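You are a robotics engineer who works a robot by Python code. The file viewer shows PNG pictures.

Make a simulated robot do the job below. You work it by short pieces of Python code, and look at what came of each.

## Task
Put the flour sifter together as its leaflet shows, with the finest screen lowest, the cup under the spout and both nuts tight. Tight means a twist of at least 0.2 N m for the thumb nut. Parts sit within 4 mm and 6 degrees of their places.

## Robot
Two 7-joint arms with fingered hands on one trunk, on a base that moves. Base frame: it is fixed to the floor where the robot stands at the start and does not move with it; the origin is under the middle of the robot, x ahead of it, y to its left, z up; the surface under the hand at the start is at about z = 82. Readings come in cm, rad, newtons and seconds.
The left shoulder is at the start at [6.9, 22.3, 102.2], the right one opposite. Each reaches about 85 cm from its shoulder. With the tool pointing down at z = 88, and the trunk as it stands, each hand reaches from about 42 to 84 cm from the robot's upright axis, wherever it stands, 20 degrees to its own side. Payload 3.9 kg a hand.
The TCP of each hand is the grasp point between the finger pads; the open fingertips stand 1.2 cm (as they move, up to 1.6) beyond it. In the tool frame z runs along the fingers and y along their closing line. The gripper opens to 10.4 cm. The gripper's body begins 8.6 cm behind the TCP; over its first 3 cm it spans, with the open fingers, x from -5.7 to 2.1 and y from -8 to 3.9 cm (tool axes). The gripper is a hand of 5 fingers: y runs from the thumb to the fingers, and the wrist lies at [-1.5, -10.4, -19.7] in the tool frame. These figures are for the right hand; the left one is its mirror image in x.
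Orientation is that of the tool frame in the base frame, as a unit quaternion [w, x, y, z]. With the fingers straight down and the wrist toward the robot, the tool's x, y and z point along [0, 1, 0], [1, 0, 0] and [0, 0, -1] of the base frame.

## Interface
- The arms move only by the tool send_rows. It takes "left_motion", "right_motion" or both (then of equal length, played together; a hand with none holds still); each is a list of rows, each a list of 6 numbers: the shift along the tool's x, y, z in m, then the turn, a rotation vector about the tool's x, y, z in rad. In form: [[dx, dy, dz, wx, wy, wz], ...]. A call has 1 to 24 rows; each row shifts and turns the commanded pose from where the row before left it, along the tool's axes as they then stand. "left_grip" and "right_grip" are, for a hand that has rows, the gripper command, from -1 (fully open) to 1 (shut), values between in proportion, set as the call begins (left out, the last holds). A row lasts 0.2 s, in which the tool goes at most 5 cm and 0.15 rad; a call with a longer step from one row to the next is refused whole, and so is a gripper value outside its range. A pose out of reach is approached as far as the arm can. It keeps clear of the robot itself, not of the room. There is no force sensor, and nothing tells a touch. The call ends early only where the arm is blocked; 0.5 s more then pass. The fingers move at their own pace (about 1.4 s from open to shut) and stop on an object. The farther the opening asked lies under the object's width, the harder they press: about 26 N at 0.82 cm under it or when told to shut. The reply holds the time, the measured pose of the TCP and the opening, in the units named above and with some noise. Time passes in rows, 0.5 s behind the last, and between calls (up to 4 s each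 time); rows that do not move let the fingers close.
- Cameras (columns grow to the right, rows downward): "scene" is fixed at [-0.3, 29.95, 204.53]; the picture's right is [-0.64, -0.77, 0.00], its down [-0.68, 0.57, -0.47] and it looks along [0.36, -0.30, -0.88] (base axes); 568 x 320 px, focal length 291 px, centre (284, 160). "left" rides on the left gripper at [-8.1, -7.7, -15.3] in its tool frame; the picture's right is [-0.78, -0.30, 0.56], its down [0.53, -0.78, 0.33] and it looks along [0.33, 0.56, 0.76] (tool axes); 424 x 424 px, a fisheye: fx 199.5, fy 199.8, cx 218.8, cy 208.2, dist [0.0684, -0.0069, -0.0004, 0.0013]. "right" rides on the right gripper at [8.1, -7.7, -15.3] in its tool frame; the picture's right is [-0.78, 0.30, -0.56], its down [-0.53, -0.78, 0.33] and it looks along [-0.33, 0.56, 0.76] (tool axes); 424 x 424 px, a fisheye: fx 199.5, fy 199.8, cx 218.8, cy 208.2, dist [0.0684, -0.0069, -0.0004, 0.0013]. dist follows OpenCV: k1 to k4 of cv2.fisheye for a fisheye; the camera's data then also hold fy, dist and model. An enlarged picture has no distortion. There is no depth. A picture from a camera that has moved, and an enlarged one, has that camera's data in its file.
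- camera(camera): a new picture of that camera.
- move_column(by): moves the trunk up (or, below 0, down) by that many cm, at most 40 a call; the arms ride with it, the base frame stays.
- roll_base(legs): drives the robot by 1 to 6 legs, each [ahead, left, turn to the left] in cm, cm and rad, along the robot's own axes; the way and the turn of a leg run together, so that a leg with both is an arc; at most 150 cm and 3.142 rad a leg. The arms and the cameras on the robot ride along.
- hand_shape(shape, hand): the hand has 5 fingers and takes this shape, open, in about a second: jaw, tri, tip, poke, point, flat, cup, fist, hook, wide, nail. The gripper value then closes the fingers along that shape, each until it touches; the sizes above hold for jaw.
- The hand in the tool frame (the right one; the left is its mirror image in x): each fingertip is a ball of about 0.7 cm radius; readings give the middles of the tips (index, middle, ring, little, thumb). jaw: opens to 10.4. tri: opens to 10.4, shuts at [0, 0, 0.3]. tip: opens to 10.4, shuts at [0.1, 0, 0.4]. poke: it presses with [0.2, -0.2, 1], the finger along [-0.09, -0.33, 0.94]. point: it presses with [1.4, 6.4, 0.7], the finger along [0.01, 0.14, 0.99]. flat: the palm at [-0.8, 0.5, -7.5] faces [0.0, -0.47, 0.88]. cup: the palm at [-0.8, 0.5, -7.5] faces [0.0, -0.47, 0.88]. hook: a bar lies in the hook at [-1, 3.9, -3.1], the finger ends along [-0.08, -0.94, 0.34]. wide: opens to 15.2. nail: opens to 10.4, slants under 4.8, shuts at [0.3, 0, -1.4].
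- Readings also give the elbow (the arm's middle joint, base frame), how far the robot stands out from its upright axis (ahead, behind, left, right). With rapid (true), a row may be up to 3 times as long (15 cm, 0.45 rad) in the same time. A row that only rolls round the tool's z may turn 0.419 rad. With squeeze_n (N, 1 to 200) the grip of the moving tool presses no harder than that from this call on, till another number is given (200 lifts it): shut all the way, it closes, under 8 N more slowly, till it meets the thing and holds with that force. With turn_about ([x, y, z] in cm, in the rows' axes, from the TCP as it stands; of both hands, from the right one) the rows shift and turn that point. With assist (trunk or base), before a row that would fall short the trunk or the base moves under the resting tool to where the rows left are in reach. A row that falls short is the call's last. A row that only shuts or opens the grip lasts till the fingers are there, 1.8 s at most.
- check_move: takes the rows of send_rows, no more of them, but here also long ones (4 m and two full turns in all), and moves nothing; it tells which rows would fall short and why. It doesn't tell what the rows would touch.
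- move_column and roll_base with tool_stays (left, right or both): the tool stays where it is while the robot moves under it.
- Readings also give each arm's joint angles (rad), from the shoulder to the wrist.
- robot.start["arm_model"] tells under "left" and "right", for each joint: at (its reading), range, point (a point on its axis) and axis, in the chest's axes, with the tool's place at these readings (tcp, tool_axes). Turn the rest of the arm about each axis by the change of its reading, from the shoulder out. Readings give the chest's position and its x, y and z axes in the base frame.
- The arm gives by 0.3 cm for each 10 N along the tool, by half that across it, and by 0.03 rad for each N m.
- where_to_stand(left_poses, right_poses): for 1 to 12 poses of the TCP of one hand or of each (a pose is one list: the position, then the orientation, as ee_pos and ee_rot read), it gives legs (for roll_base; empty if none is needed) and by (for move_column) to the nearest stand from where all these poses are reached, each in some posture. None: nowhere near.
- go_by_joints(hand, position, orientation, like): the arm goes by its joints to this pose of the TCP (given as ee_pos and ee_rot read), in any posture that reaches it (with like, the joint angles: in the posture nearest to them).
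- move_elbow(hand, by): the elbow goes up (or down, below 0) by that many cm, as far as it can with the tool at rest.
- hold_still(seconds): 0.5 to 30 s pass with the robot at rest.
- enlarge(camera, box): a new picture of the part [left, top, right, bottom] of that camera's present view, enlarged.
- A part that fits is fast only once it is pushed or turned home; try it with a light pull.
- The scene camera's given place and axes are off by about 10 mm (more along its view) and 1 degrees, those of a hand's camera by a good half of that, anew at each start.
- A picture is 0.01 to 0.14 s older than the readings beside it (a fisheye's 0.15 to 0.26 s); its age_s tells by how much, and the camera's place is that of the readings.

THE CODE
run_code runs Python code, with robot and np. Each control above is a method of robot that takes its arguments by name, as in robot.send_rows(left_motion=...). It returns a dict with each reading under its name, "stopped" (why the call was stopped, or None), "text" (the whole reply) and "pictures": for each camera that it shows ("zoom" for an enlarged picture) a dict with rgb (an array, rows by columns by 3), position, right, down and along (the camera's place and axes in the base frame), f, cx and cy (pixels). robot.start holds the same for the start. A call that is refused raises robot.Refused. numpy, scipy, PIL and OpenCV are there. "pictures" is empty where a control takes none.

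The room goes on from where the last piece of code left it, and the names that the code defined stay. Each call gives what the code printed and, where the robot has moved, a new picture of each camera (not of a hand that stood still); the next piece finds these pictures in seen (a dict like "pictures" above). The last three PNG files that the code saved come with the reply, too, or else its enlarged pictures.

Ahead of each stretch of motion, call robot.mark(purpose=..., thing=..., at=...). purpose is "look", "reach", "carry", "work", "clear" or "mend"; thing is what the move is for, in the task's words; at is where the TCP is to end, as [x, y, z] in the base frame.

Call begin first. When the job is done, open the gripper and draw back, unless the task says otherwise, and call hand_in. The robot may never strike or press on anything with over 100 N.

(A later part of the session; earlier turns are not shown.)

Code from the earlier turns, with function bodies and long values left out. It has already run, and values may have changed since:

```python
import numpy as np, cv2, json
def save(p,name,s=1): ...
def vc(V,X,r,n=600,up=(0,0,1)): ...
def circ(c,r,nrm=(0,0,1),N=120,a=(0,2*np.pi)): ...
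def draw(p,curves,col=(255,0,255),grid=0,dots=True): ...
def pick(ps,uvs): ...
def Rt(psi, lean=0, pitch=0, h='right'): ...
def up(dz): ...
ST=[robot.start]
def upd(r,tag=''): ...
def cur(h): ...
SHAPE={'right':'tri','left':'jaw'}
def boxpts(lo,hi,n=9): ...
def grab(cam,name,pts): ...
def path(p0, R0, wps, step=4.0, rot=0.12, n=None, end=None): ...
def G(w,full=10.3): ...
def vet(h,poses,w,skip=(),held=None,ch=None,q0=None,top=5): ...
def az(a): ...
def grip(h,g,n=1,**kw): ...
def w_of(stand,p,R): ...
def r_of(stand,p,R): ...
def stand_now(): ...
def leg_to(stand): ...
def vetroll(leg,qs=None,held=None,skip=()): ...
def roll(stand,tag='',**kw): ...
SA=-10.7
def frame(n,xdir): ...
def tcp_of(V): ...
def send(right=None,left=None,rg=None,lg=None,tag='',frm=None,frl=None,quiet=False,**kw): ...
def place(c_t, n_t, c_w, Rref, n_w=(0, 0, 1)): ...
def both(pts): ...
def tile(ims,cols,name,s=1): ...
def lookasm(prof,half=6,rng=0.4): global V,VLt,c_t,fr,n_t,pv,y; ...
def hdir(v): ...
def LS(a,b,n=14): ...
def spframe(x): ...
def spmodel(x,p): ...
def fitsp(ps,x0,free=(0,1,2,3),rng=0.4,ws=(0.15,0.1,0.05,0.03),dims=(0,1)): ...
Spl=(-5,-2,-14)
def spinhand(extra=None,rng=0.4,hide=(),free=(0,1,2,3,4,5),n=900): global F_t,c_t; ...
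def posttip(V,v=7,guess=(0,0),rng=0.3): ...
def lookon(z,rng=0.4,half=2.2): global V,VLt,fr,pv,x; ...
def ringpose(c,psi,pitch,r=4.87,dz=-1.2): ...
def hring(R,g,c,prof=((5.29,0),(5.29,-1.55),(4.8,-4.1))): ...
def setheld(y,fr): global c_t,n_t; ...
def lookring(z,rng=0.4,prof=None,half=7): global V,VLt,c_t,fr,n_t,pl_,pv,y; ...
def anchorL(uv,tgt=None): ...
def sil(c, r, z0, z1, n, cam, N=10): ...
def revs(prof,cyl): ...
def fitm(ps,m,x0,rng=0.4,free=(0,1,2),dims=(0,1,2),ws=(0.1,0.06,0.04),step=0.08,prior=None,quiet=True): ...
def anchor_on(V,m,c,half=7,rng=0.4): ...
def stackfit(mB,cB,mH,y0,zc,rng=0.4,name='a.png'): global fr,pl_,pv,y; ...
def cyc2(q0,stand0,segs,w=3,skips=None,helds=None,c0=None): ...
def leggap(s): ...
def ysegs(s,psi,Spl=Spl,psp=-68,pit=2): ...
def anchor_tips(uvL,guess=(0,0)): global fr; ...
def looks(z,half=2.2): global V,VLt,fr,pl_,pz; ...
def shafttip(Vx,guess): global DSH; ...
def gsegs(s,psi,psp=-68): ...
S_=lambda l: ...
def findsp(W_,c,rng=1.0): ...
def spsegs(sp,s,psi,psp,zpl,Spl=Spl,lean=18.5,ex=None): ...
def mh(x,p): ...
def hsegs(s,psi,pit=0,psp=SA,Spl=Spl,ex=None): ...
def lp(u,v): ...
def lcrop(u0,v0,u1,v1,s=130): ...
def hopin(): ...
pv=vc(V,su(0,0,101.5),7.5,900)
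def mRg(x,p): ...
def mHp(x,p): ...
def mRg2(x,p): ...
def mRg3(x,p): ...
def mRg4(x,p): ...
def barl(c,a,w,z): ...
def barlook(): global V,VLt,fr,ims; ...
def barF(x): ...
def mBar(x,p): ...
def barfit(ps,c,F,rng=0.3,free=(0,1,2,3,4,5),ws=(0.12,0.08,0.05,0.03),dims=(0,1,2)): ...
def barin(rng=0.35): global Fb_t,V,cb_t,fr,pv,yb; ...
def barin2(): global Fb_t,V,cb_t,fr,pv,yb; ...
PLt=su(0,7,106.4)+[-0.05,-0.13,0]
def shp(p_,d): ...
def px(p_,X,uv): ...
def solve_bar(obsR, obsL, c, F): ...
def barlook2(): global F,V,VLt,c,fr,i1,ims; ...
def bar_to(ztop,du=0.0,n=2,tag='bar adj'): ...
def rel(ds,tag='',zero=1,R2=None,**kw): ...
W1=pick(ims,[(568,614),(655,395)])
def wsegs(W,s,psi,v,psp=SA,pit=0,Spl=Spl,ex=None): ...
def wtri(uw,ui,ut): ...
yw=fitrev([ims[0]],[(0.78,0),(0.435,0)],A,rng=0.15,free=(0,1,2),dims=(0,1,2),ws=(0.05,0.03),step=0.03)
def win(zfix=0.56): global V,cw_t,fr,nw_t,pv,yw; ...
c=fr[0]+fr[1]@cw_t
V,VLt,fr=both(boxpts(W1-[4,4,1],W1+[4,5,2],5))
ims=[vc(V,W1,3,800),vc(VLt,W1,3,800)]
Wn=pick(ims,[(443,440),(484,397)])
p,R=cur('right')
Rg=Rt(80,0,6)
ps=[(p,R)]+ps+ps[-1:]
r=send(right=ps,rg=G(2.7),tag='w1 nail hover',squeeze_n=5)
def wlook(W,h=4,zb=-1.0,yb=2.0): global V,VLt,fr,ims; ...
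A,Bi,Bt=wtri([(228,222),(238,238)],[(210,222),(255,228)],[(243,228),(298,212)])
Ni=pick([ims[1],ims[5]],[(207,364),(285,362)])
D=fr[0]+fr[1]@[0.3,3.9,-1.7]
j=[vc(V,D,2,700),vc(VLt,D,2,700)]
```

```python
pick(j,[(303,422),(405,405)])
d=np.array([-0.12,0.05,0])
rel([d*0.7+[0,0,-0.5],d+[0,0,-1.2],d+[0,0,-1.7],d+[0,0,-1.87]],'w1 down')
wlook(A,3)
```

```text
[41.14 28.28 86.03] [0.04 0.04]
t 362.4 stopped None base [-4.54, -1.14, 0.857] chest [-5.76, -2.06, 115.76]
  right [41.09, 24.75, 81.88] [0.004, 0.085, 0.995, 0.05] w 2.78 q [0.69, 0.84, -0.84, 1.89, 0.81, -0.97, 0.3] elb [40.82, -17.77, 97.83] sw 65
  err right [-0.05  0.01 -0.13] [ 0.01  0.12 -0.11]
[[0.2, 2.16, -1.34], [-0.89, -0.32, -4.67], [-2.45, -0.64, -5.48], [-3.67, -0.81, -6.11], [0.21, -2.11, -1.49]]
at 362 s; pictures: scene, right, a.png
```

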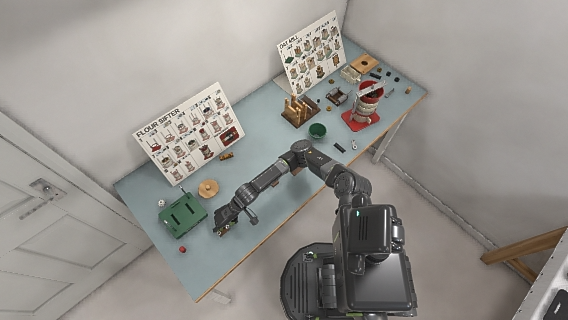

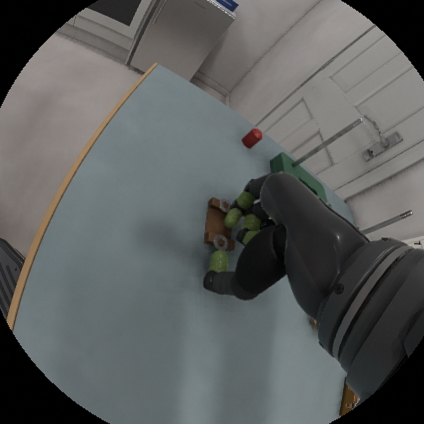

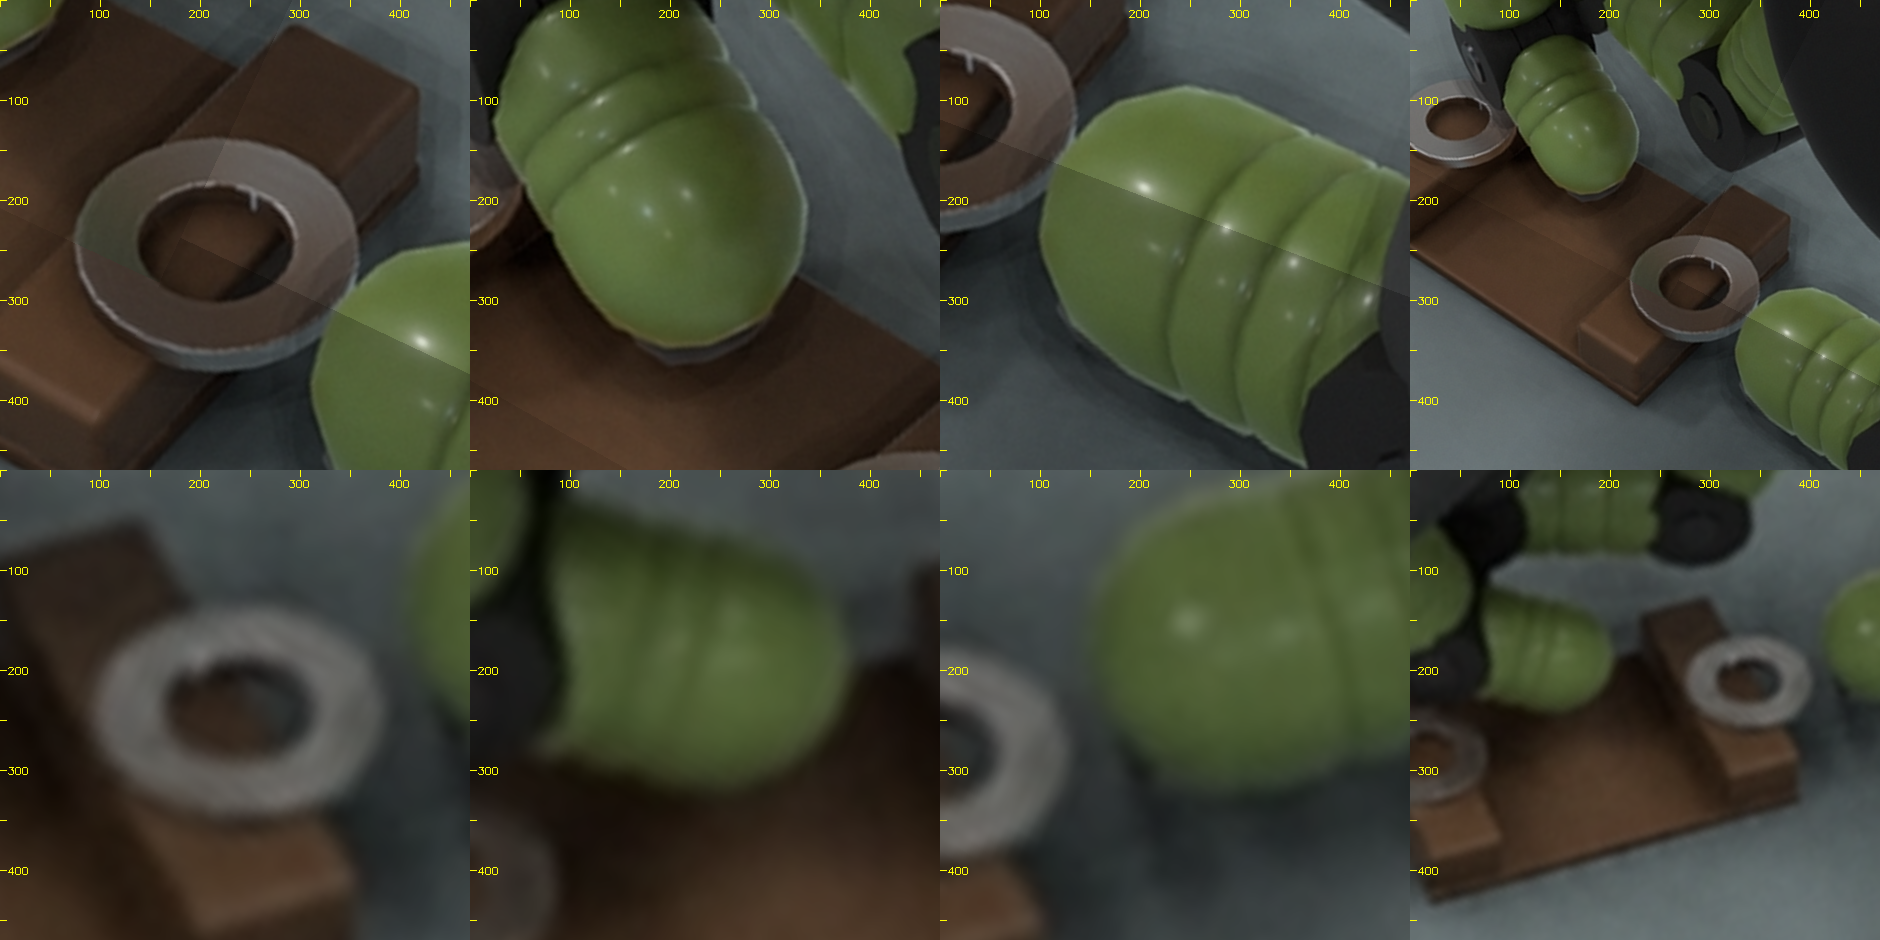

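```python
A,Bi,Bt=wtri([(216,244),(240,238)],[(210,222),(253,196)],[(243,228),(292,182)])
print('ball over washer top',np.round([Bi[2]-A[2],Bt[2]-A[2]],2))
if 0.3<(Bi[2]+Bt[2])/2-A[2]<0.58:
    r=grip('right',1,squeeze_n=4); wlook(A,2.2,yb=1.1)
```

```text
[40.69 24.34 83.12] [0.02 0.02]
[41.27 26.68 83.63] [0.07 0.07]
[40.54 22.59 83.4 ] [0.02 0.02]
washer [ 0.38 -0.51 -1.12]
ball i [ 0.2   1.94 -1.39]
ball t [ 0.23 -2.23 -1.58]
washer - middle, tool [ 0.16 -0.36  0.37]
ball over washer top [0.52 0.28]
grip t 363.8 None w 1.0 [[0.38, 1.14, -1.27], [-0.88, -0.39, -5.04], [-2.47, -0.7, -5.81], [-3.6, -0.86, -6.37], [0.25, -1.37, -1.62]]
at 364 s; pictures: scene, right, a.png
```

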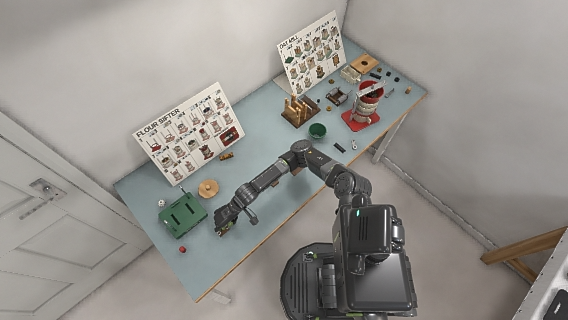

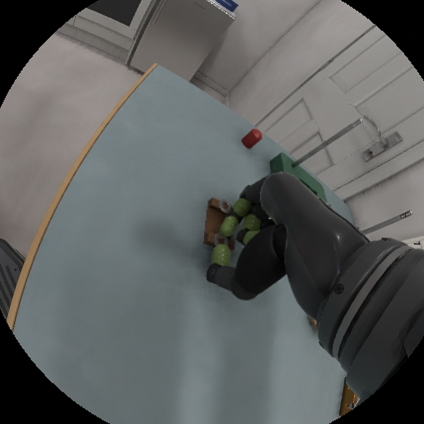

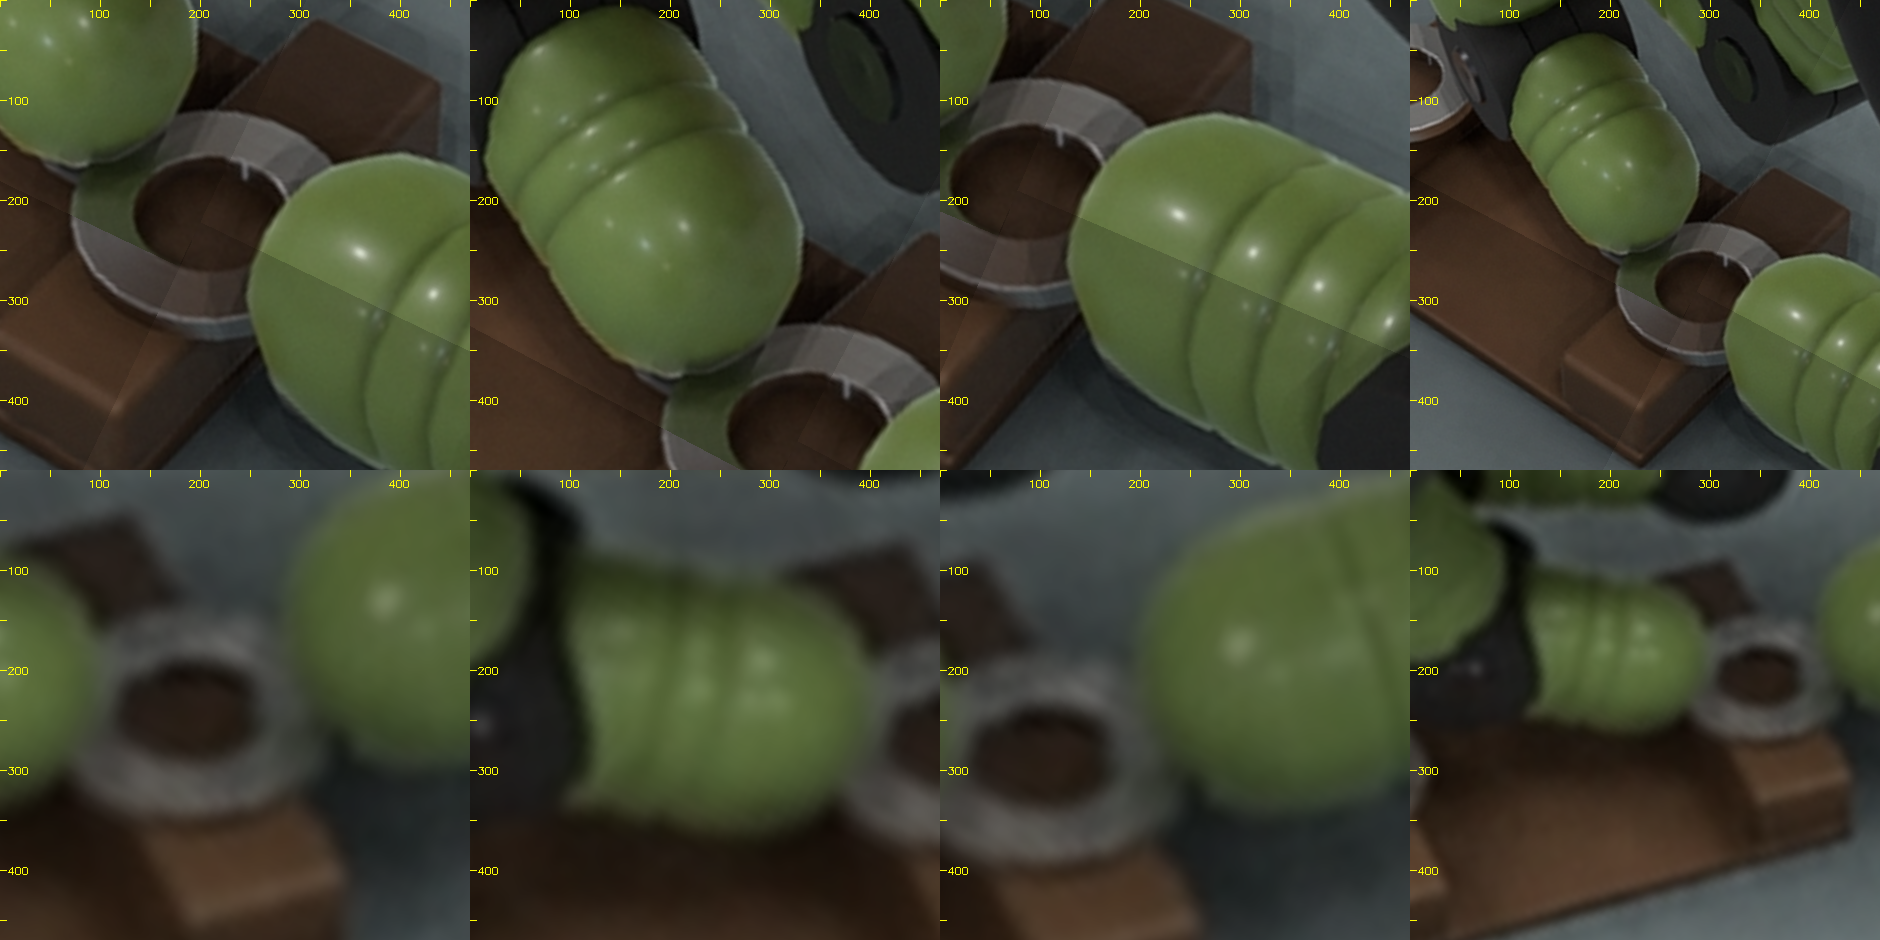

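```python
robot.mark(purpose='carry',thing='washer',at=[43.1,-69.5,105.5])
rel([[0,0,0.12],[0,0,0.26],[0,0,0.4]],'w1 lift'); print(ST[0]['right_width'])
wlook(A+[0,0.2,0.3],2.2,yb=1.1)
```

```text
t 365.5 stopped None base [-4.54, -1.14, 0.857] chest [-5.76, -2.06, 115.76]
  right [41.1, 24.88, 82.32] [0.004, 0.084, 0.995, 0.05] w 0.54 q [0.7, 0.84, -0.84, 1.9, 0.81, -0.98, 0.3] elb [41.27, -17.67, 98.03] sw 65
  err right [-0.02  0.11 -0.01] [0.01 0.11 0.12]
[[0.41, 0.87, -1.27], [-0.81, -0.45, -5.42], [-2.47, -0.6, -6.22], [-3.68, -0.73, -6.8], [0.29, -1.28, -1.49]]
0.54
at 366 s; pictures: scene, right, a.png
```

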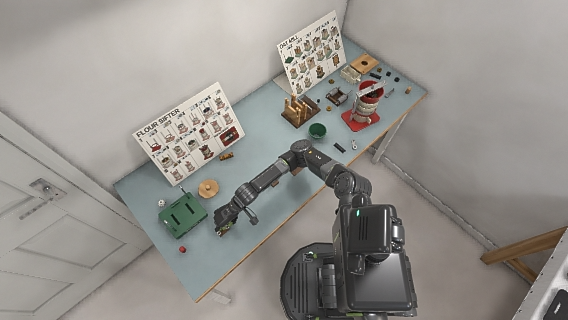

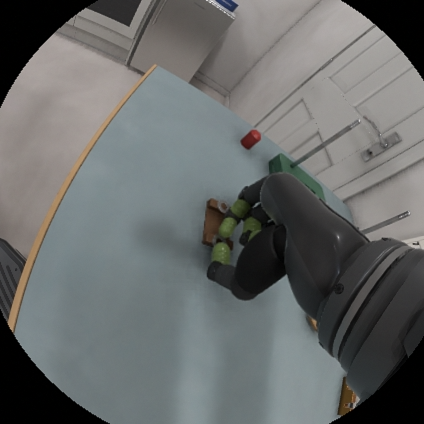

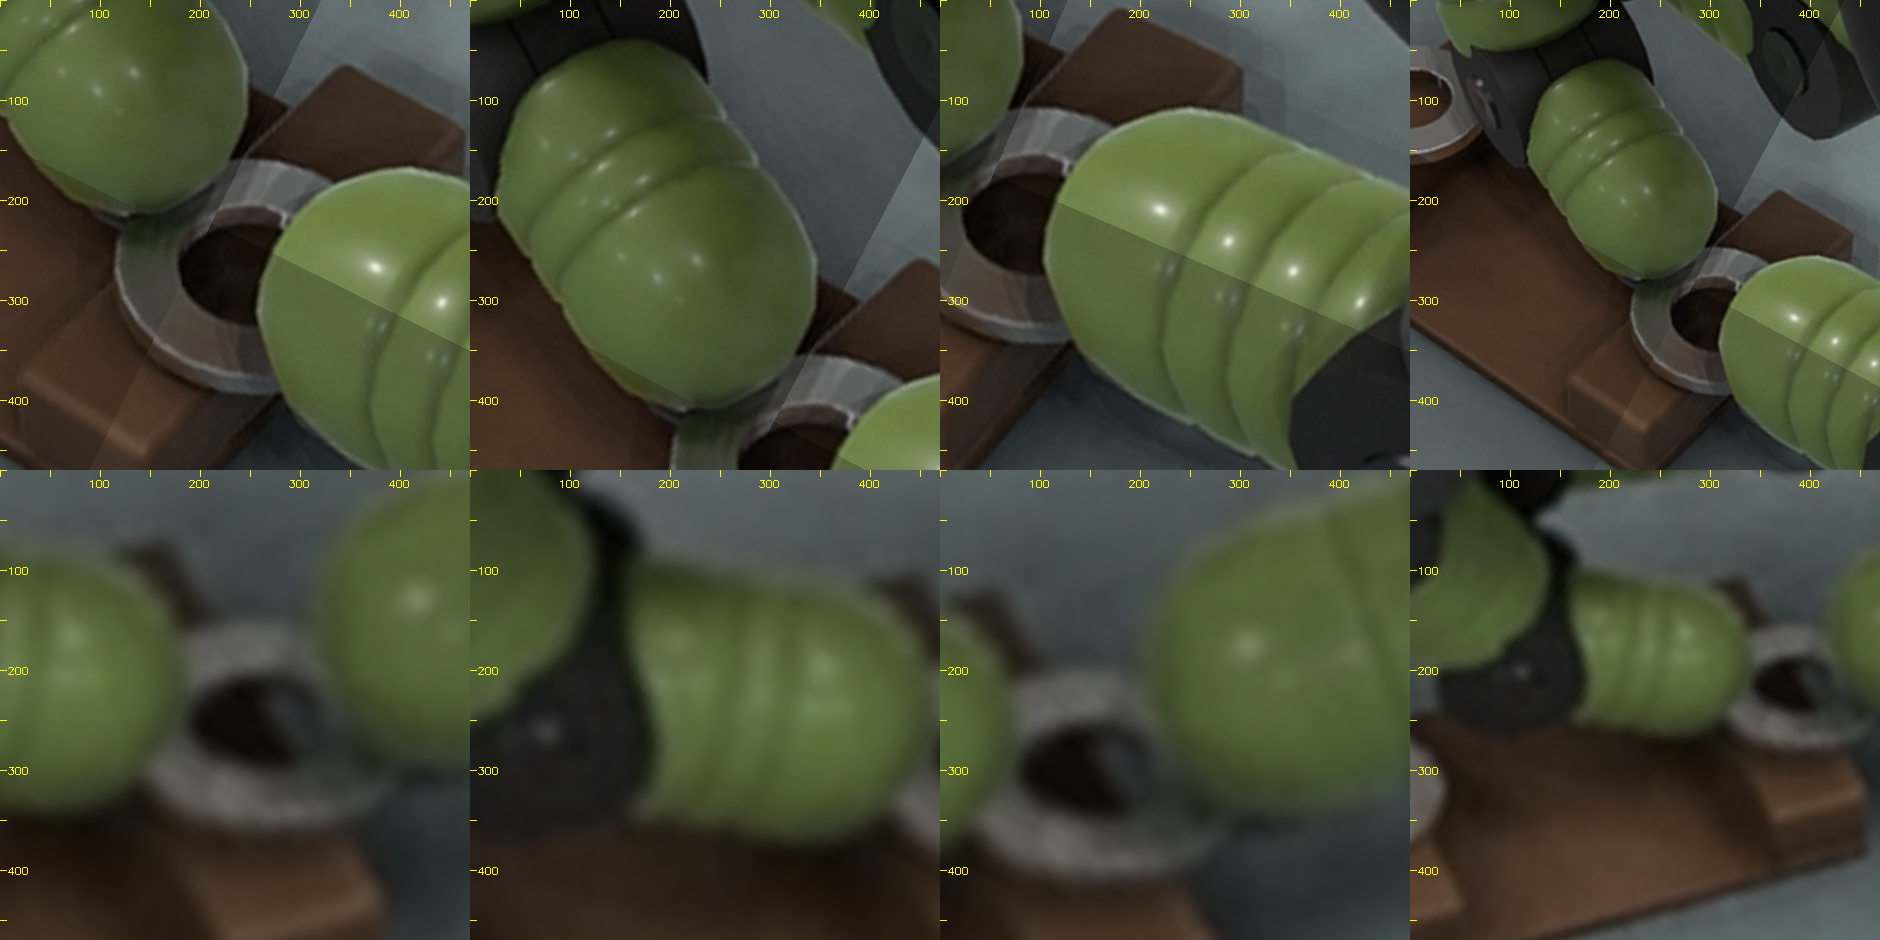

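```python
rel([[0,0,0.25],[0,0,0.6]],'w1 lift2'); print(ST[0]['right_width'])
p,R=cur('right'); wlook(p+R@[0.3,-0.3,-0.8],2.2,yb=1.1)
```

```text
t 366.4 stopped None base [-4.54, -1.14, 0.857] chest [-5.76, -2.05, 115.76]
  right [41.12, 24.8, 83.02] [0.002, 0.086, 0.995, 0.052] w 0.54 q [0.7, 0.84, -0.83, 1.91, 0.82, -0.99, 0.31] elb [41.06, -17.77, 98.32] sw 65
  err right [ 0.02 -0.08  0.1 ] [ 0.25  0.22 -0.22]
[[0.41, 0.87, -1.27], [-0.81, -0.45, -5.42], [-2.47, -0.6, -6.22], [-3.68, -0.73, -6.8], [0.29, -1.28, -1.49]]
0.54
at 366 s; pictures: scene, right, a.png
```

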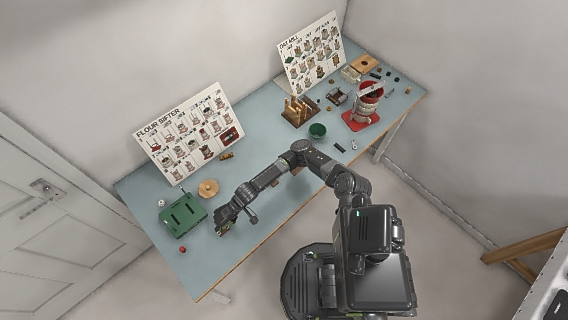

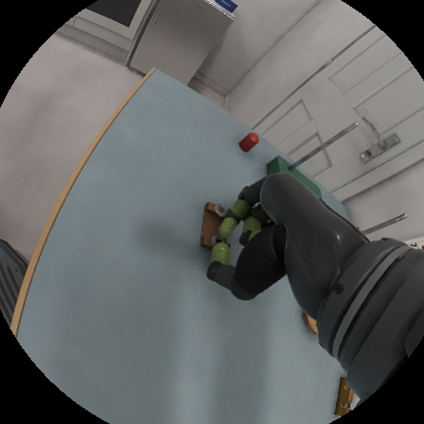

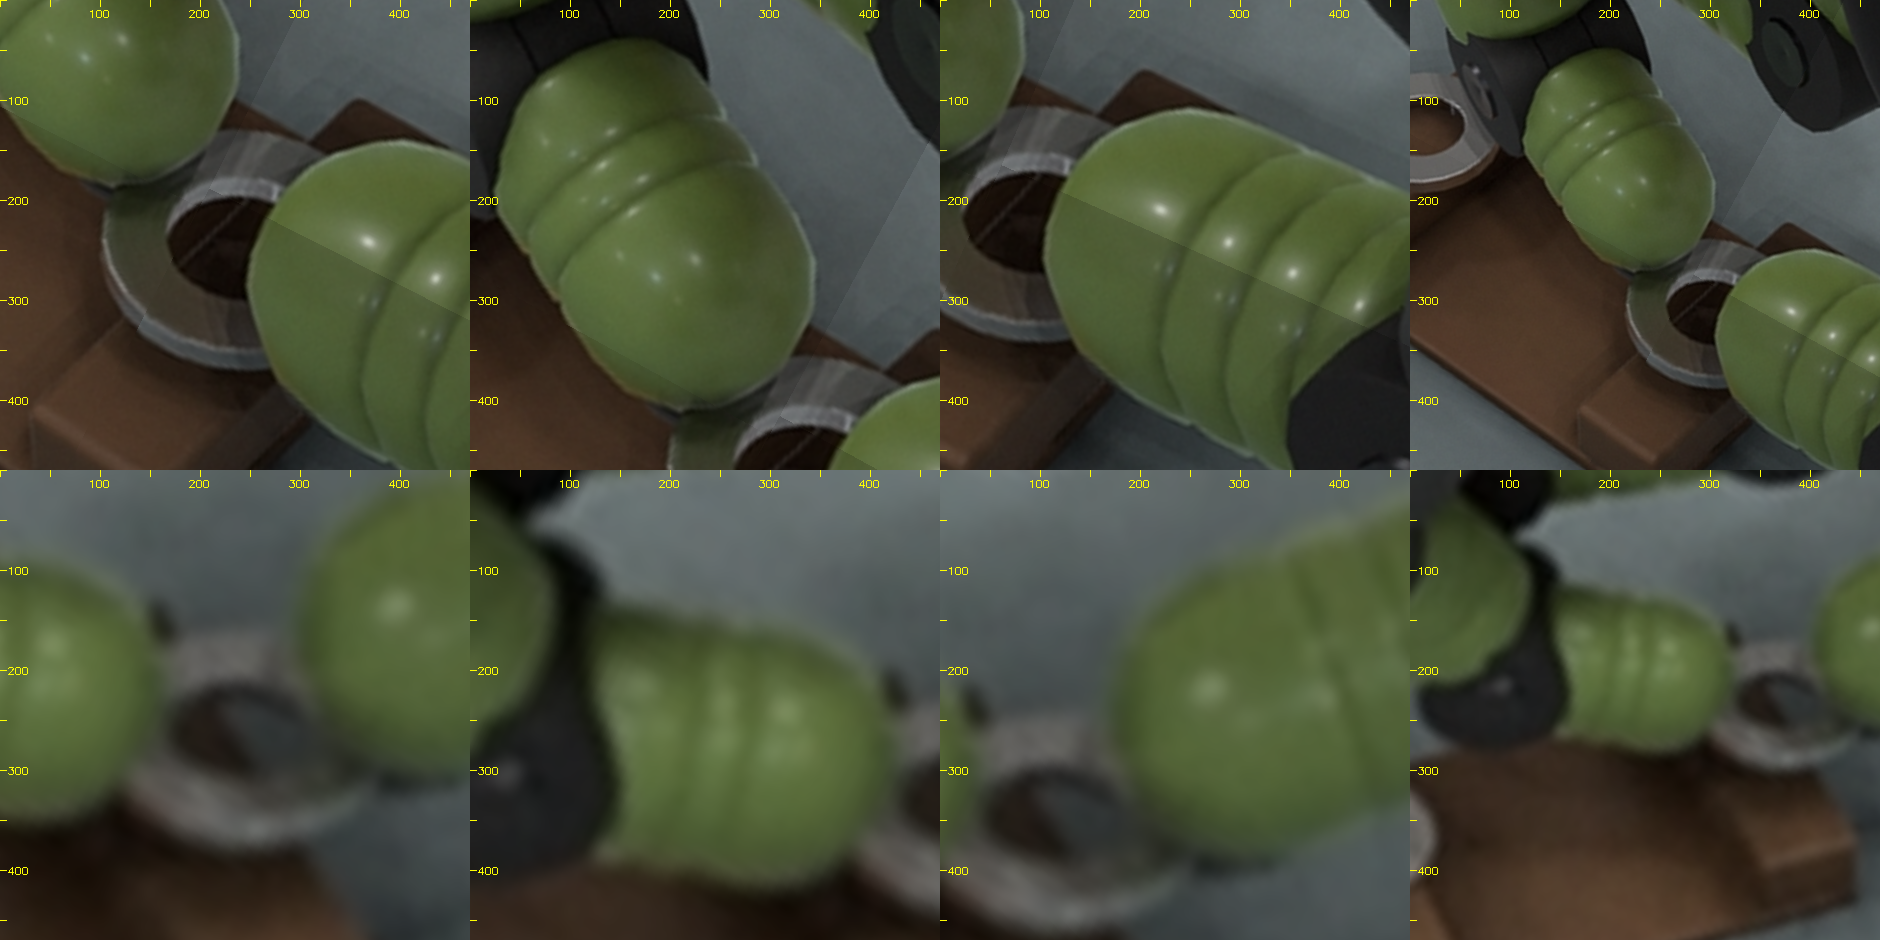

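```python
A=pick([ims[0],ims[4]],[(245,237),(245,262)]); cw_t=(A-fr[0])@fr[1]; nw_t=fr[1].T@[0,0,1.]; print(cw_t)
def mW(x,p):
    n=np.array([x[4],x[5],1.]); n/=np.linalg.norm(n); R=fr[1]; a0=np.arctan2(R[1,0],R[0,0]); o=[]
    # only the arcs that the fingers leave free (angles from tool x, toward tool y negative in the world)
    for r_,dz,arcs in ((0.787,0,((-0.9,0.5),(np.pi-0.3,np.pi+0.5))),(0.44,0,((-np.pi+0.0,0.3),))):
        for a,b in arcs:
            t=np.linspace(a,b,int(10*(b-a))+2); F=frame(n,R[:,0]); P=x[:3]+dz*n+r_*(np.outer(np.cos(t),F[:,0])+np.outer(np.sin(t),F[:,1])); T=np.cross(n,P-x[:3]); o.append((P,T/np.linalg.norm(T,axis=1,keepdims=True)))
    return o
def win(free=(0,1,4,5)):
    global V,fr,cw_t,nw_t,pv,yw
    p,R=cur('right'); c=p+R@cw_t
    V=grab('right','tmp',boxpts(c-[1.5,1.5,1],c+[1.5,1.5,1],3)); fr=tcp_of(V); c=fr[0]+fr[1]@cw_t; nn=fr[1]@nw_t
    pv=vc(V,c,1.3,600); yw=fitm([pv],mW,list(c)+[0,nn[0]/nn[2],nn[1]/nn[2]],rng=0.12,free=free,dims=(0,1),ws=(0.07,0.05,0.03),step=0.03,quiet=False)
    nn=np.array([yw[4],yw[5],1]); nn/=np.linalg.norm(nn); cw_t,nw_t=(yw[:3]-fr[0])@fr[1],fr[1].T@nn; print('washer in tool',np.round(cw_t,2),np.round(nw_t,3))
    return draw(pv,[a for a,b in mW(yw,pv)])
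save(win(),'a.png')
p,R=cur('right'); S=stand_now(); PRt=PLt-14*az(SA+90)
Rpl=Rt(SA,0,6); pp,Rp=place(cw_t,nw_t,PRt+[-0.5,1,4.2],Rpl)
pe,Re=w_of(S,*r_of(Spl,pp,Rp)); print(np.round(pe,1))
ps=path(p,R,[(p+[0,0,4],R),(p+az(10)*5+[0,0,16],Rt(72,0,6)),(pe,Re)],step=3.5); q=vet('right',ps,1,skip=('table',)); vetroll(leg_to(Spl),{'right':q})
```

```text
[40.78 24.45 83.65] [0.08 0.08]
[ 0.36406425 -0.37378106 -0.64812511]
fit [ 4.0878e+01  2.4518e+01  8.3649e+01  0.0000e+00  2.6000e-02 -2.5000e-02] med 0.004 inl 1.0
washer in tool [ 0.28 -0.29 -0.64] [-0.025  0.085 -0.996]
[ 76.8  11.3 110. ]
  rows 18 margin 0.54 (row 2 j4) dq 0.17 q [1.55, 0.84, -0.66, 0.75, 1.07, -1.37, -0.34] sw 42 elb [46.0, -12.0, 116.0] [(5.9, 'oatbase', 'little', 0), (8.8, 'leaf1', 'index', 17), (10.2, 'oatp1', 'index', 9), (10.2, 'wallB', 'little', 17), (11.1, 'disc', 'little', 0)]
  roll [-0.73, -0.72, -1.1] chest gap 10.3 [(2.6, 'postR', 'right', 'index', 15), (3.0, 'shaft', 'right', 'thumb', 14), (4.4, 'bar', 'right', 'thumb', 15), (5.4, 'hopper', 'right', 'thumb', 13)]
at 366 s; pictures: a.png
```

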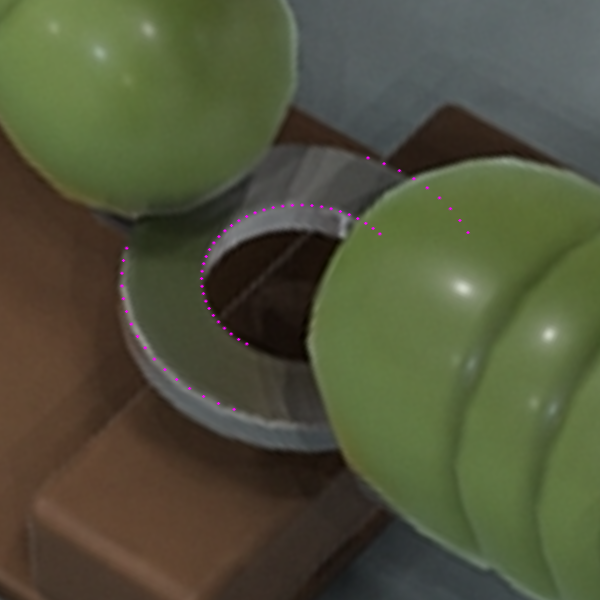

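```python
r=send(right=ps,tag='w1 up'); print(r['right_fingertips']); i1=win(); save(i1,'a.png')
```

```text
t 370.5 stopped None base [-4.54, -1.14, 0.857] chest [-5.46, -2.01, 115.51]
  right [77.13, 11.38, 110.09] [0.027, 0.318, 0.947, 0.039] w 0.53 q [1.55, 0.84, -0.66, 0.76, 1.07, -1.38, -0.34] elb [46.46, -11.92, 115.17] sw 42
  err right [0.34 0.11 0.1 ] [ 0.24 -0.25  0.4 ]
[[0.47, 0.79, -1.3], [-0.81, -0.45, -5.42], [-2.47, -0.6, -6.22], [-3.68, -0.73, -6.8], [0.31, -1.32, -1.45]]
fit [ 7.67550e+01  1.13320e+01  1.10776e+02  0.00000e+00 -4.00000e-03
  3.00000e-03] med 0.005 inl 0.98
washer in tool [ 0.26 -0.26 -0.64] [-0.022  0.09  -0.996]
at 371 s; pictures: scene, right, a.png
```

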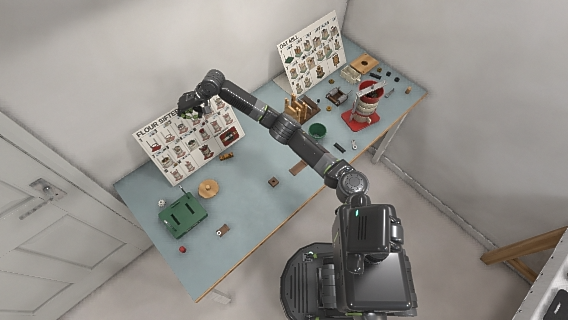

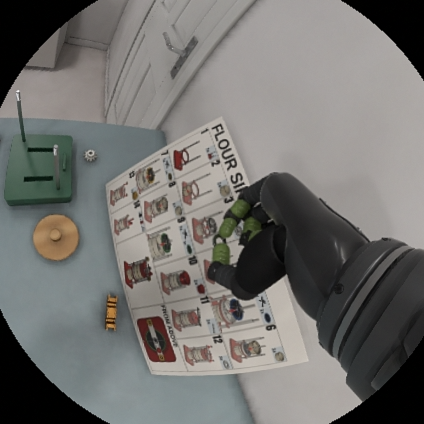

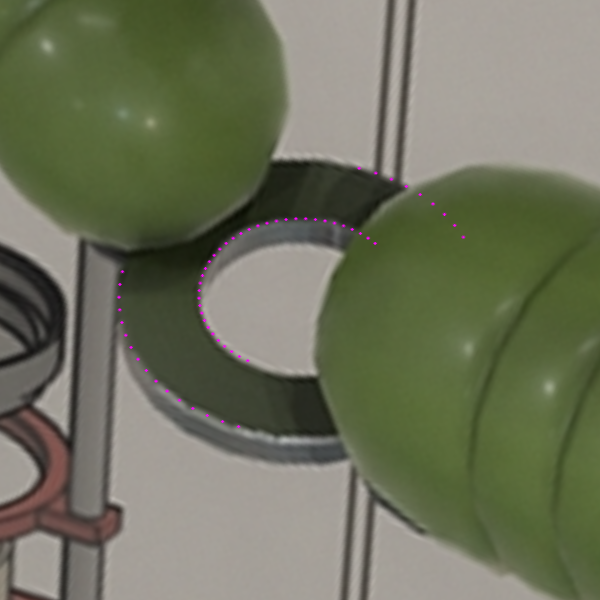

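```python
r=roll(Spl,'w1 to sifter'); i1=win()
def plook(Pt,h=1.3,hw=4):
    global V,VLt,fr,ims,c
    p,R=cur('right'); c=p+R@cw_t
    V,VLt,fr=both(np.vstack([boxpts(Pt-[2,2,2.5],Pt+[2,2,0.5],4),boxpts(c-[3,2,1],c+[3,2,2],4)])); c=fr[0]+fr[1]@cw_t
    ims=[vc(X,c_,h if i<2 else hw,600) for X in (V,VLt) for i,c_ in enumerate([Pt,c,(Pt+c)/2])]; tile([draw(i,[],grid=50) for i in ims],3,'a.png')
plook(PRt)
```

```text
t 373.8 stopped None base [-4.95, -2.17, -0.225] chest [-6.34, -1.68, 115.65]
  stand [ -4.95  -2.17 -12.89] right [44.22, -68.32, 110.01] w 0.53
fit [ 4.40790e+01 -6.80200e+01  1.10752e+02  0.00000e+00  4.80000e-02
  1.90000e-02] med 0.005 inl 1.0
washer in tool [ 0.23 -0.22 -0.63] [-0.002  0.134 -0.991]
at 374 s; pictures: scene, right, left, a.png
```

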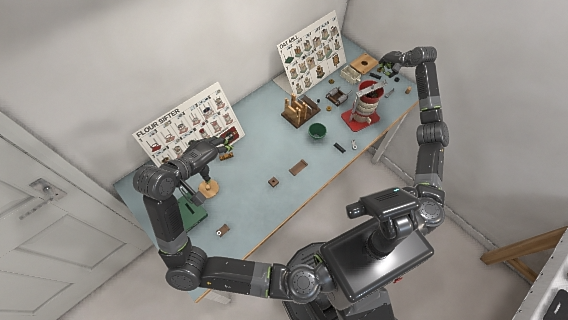

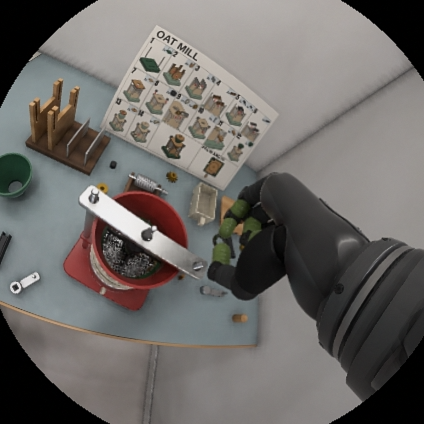

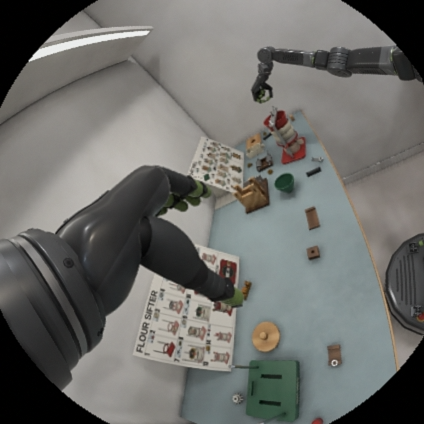

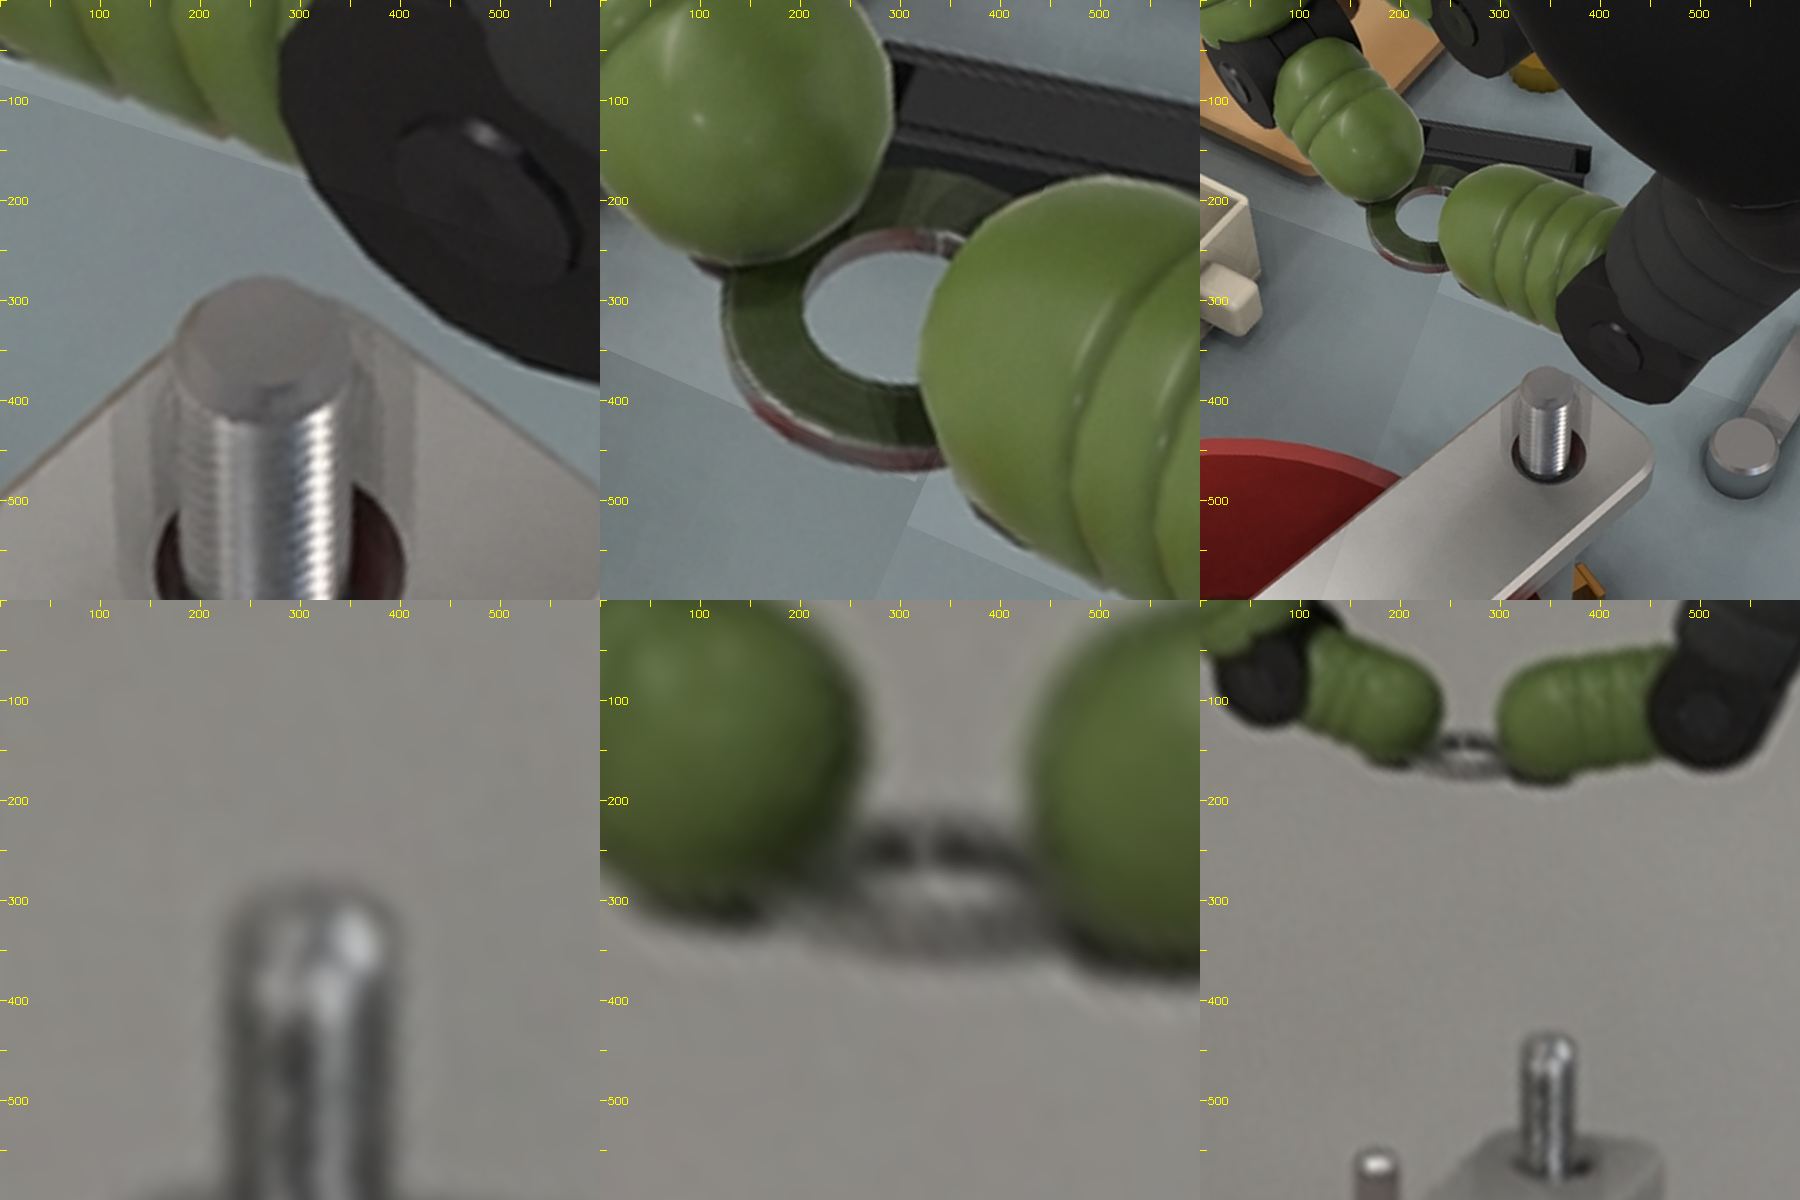

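```python
def pw(up,uw):
    T=pick([ims[0],ims[3]],up); Wc=pick([ims[1],ims[4]],uw); print('washer - tip',np.round(Wc-T,2),'in tool',np.round((Wc-fr[0])@fr[1],2)); return T,Wc
T,Wc=pw([(265,332),(315,298)],[(304,308),(345,270)])
d=T+[0,0,0.55]-Wc
rel([d*0.15,np.r_[d[:2]*0.6,d[2]*0.4],np.r_[d[:2]*0.92,d[2]*0.7],np.r_[d[:2],d[2]*0.92],d],'w1 over tip')
plook(T,1.3,2.5)
```

```text
[ 43.01 -69.24 106.54] [0.05 0.05]
[ 43.88 -67.83 110.97] [0.03 0.03]
washer - tip [0.87 1.41 4.43] in tool [ 0.38 -0.43 -0.87]
t 375.7 stopped None base [-4.95, -2.17, -0.225] chest [-6.35, -1.7, 115.65]
  right [43.29, -69.67, 106.28] [0.044, 0.761, 0.647, 0.018] w 0.53 q [1.44, 0.88, -0.63, 0.8, 1.1, -1.32, -0.36] elb [7.67, -53.04, 112.91] sw 44
  err right [-0.06  0.06  0.15] [-0.01  0.    0.16]
[[0.47, 0.79, -1.3], [-0.81, -0.45, -5.42], [-2.47, -0.6, -6.22], [-3.68, -0.73, -6.8], [0.31, -1.32, -1.45]]
at 376 s; pictures: scene, right, a.png
```

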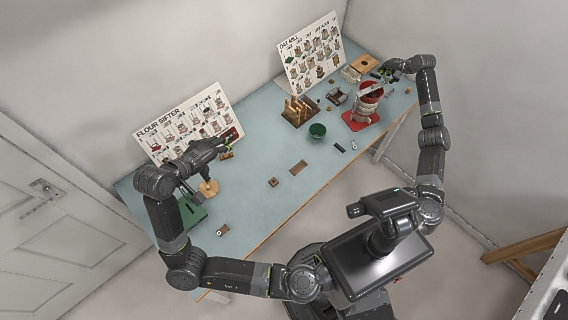

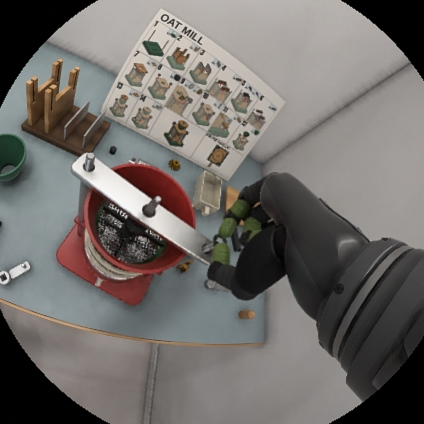

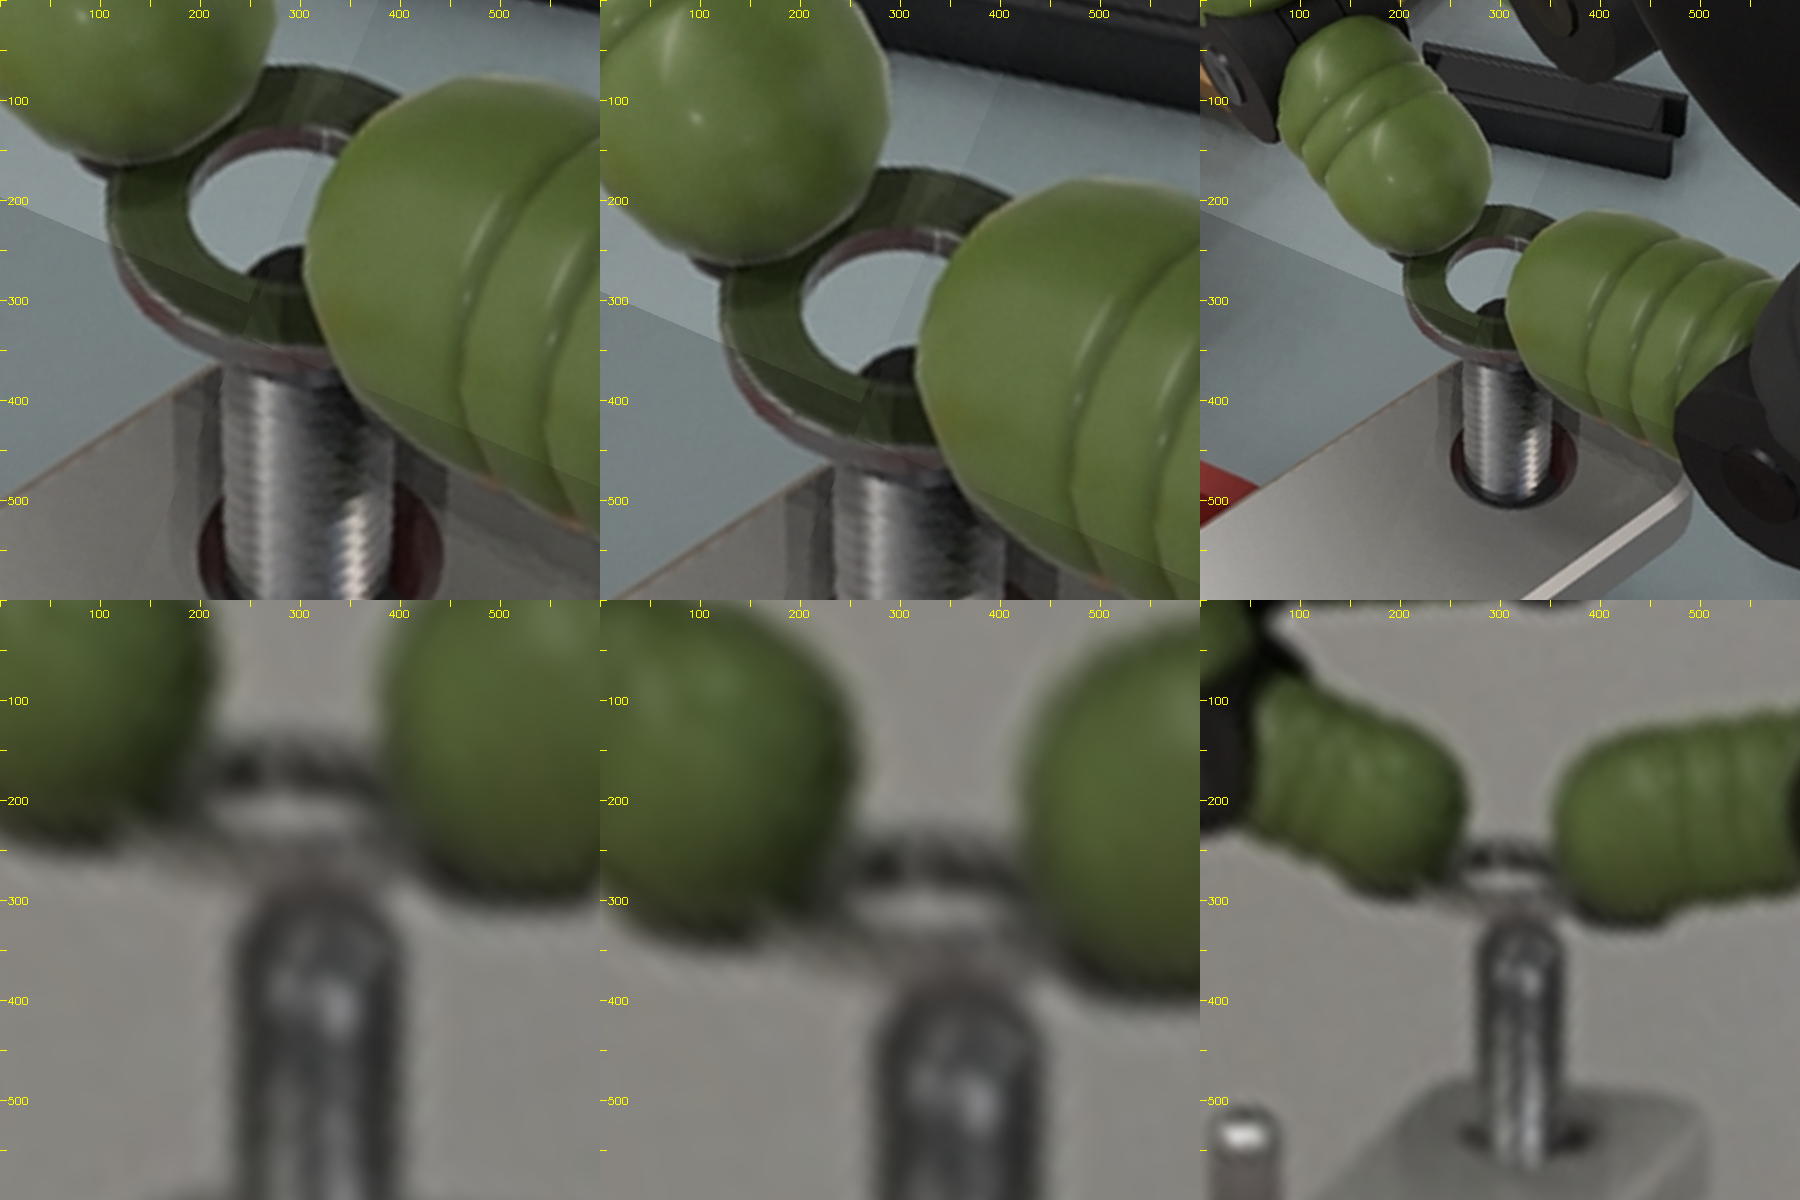

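```python
T,Wc=pw([(308,296),(320,300)],[(302,308),(335,285)])
tile([draw(ims[0],[circ(T,0.295,N=30),circ(T-[0,0,0.11],0.4,N=30),circ(T-[0,0,1.83],0.58,N=40)]),draw(ims[3],[circ(T,0.295,N=30),circ(Wc,0.44,N=30),circ(Wc,0.787,N=40),circ(Wc-[0,0,0.16],0.787,N=40)])],2,'a.png',1.4)
```

```text
[ 42.96 -69.26 106.56] [0.03 0.03]
[ 43.07 -69.27 107.05] [0.03 0.03]
washer - tip [ 0.11 -0.01  0.5 ] in tool [ 0.34 -0.38 -0.79]
at 376 s; pictures: a.png
```

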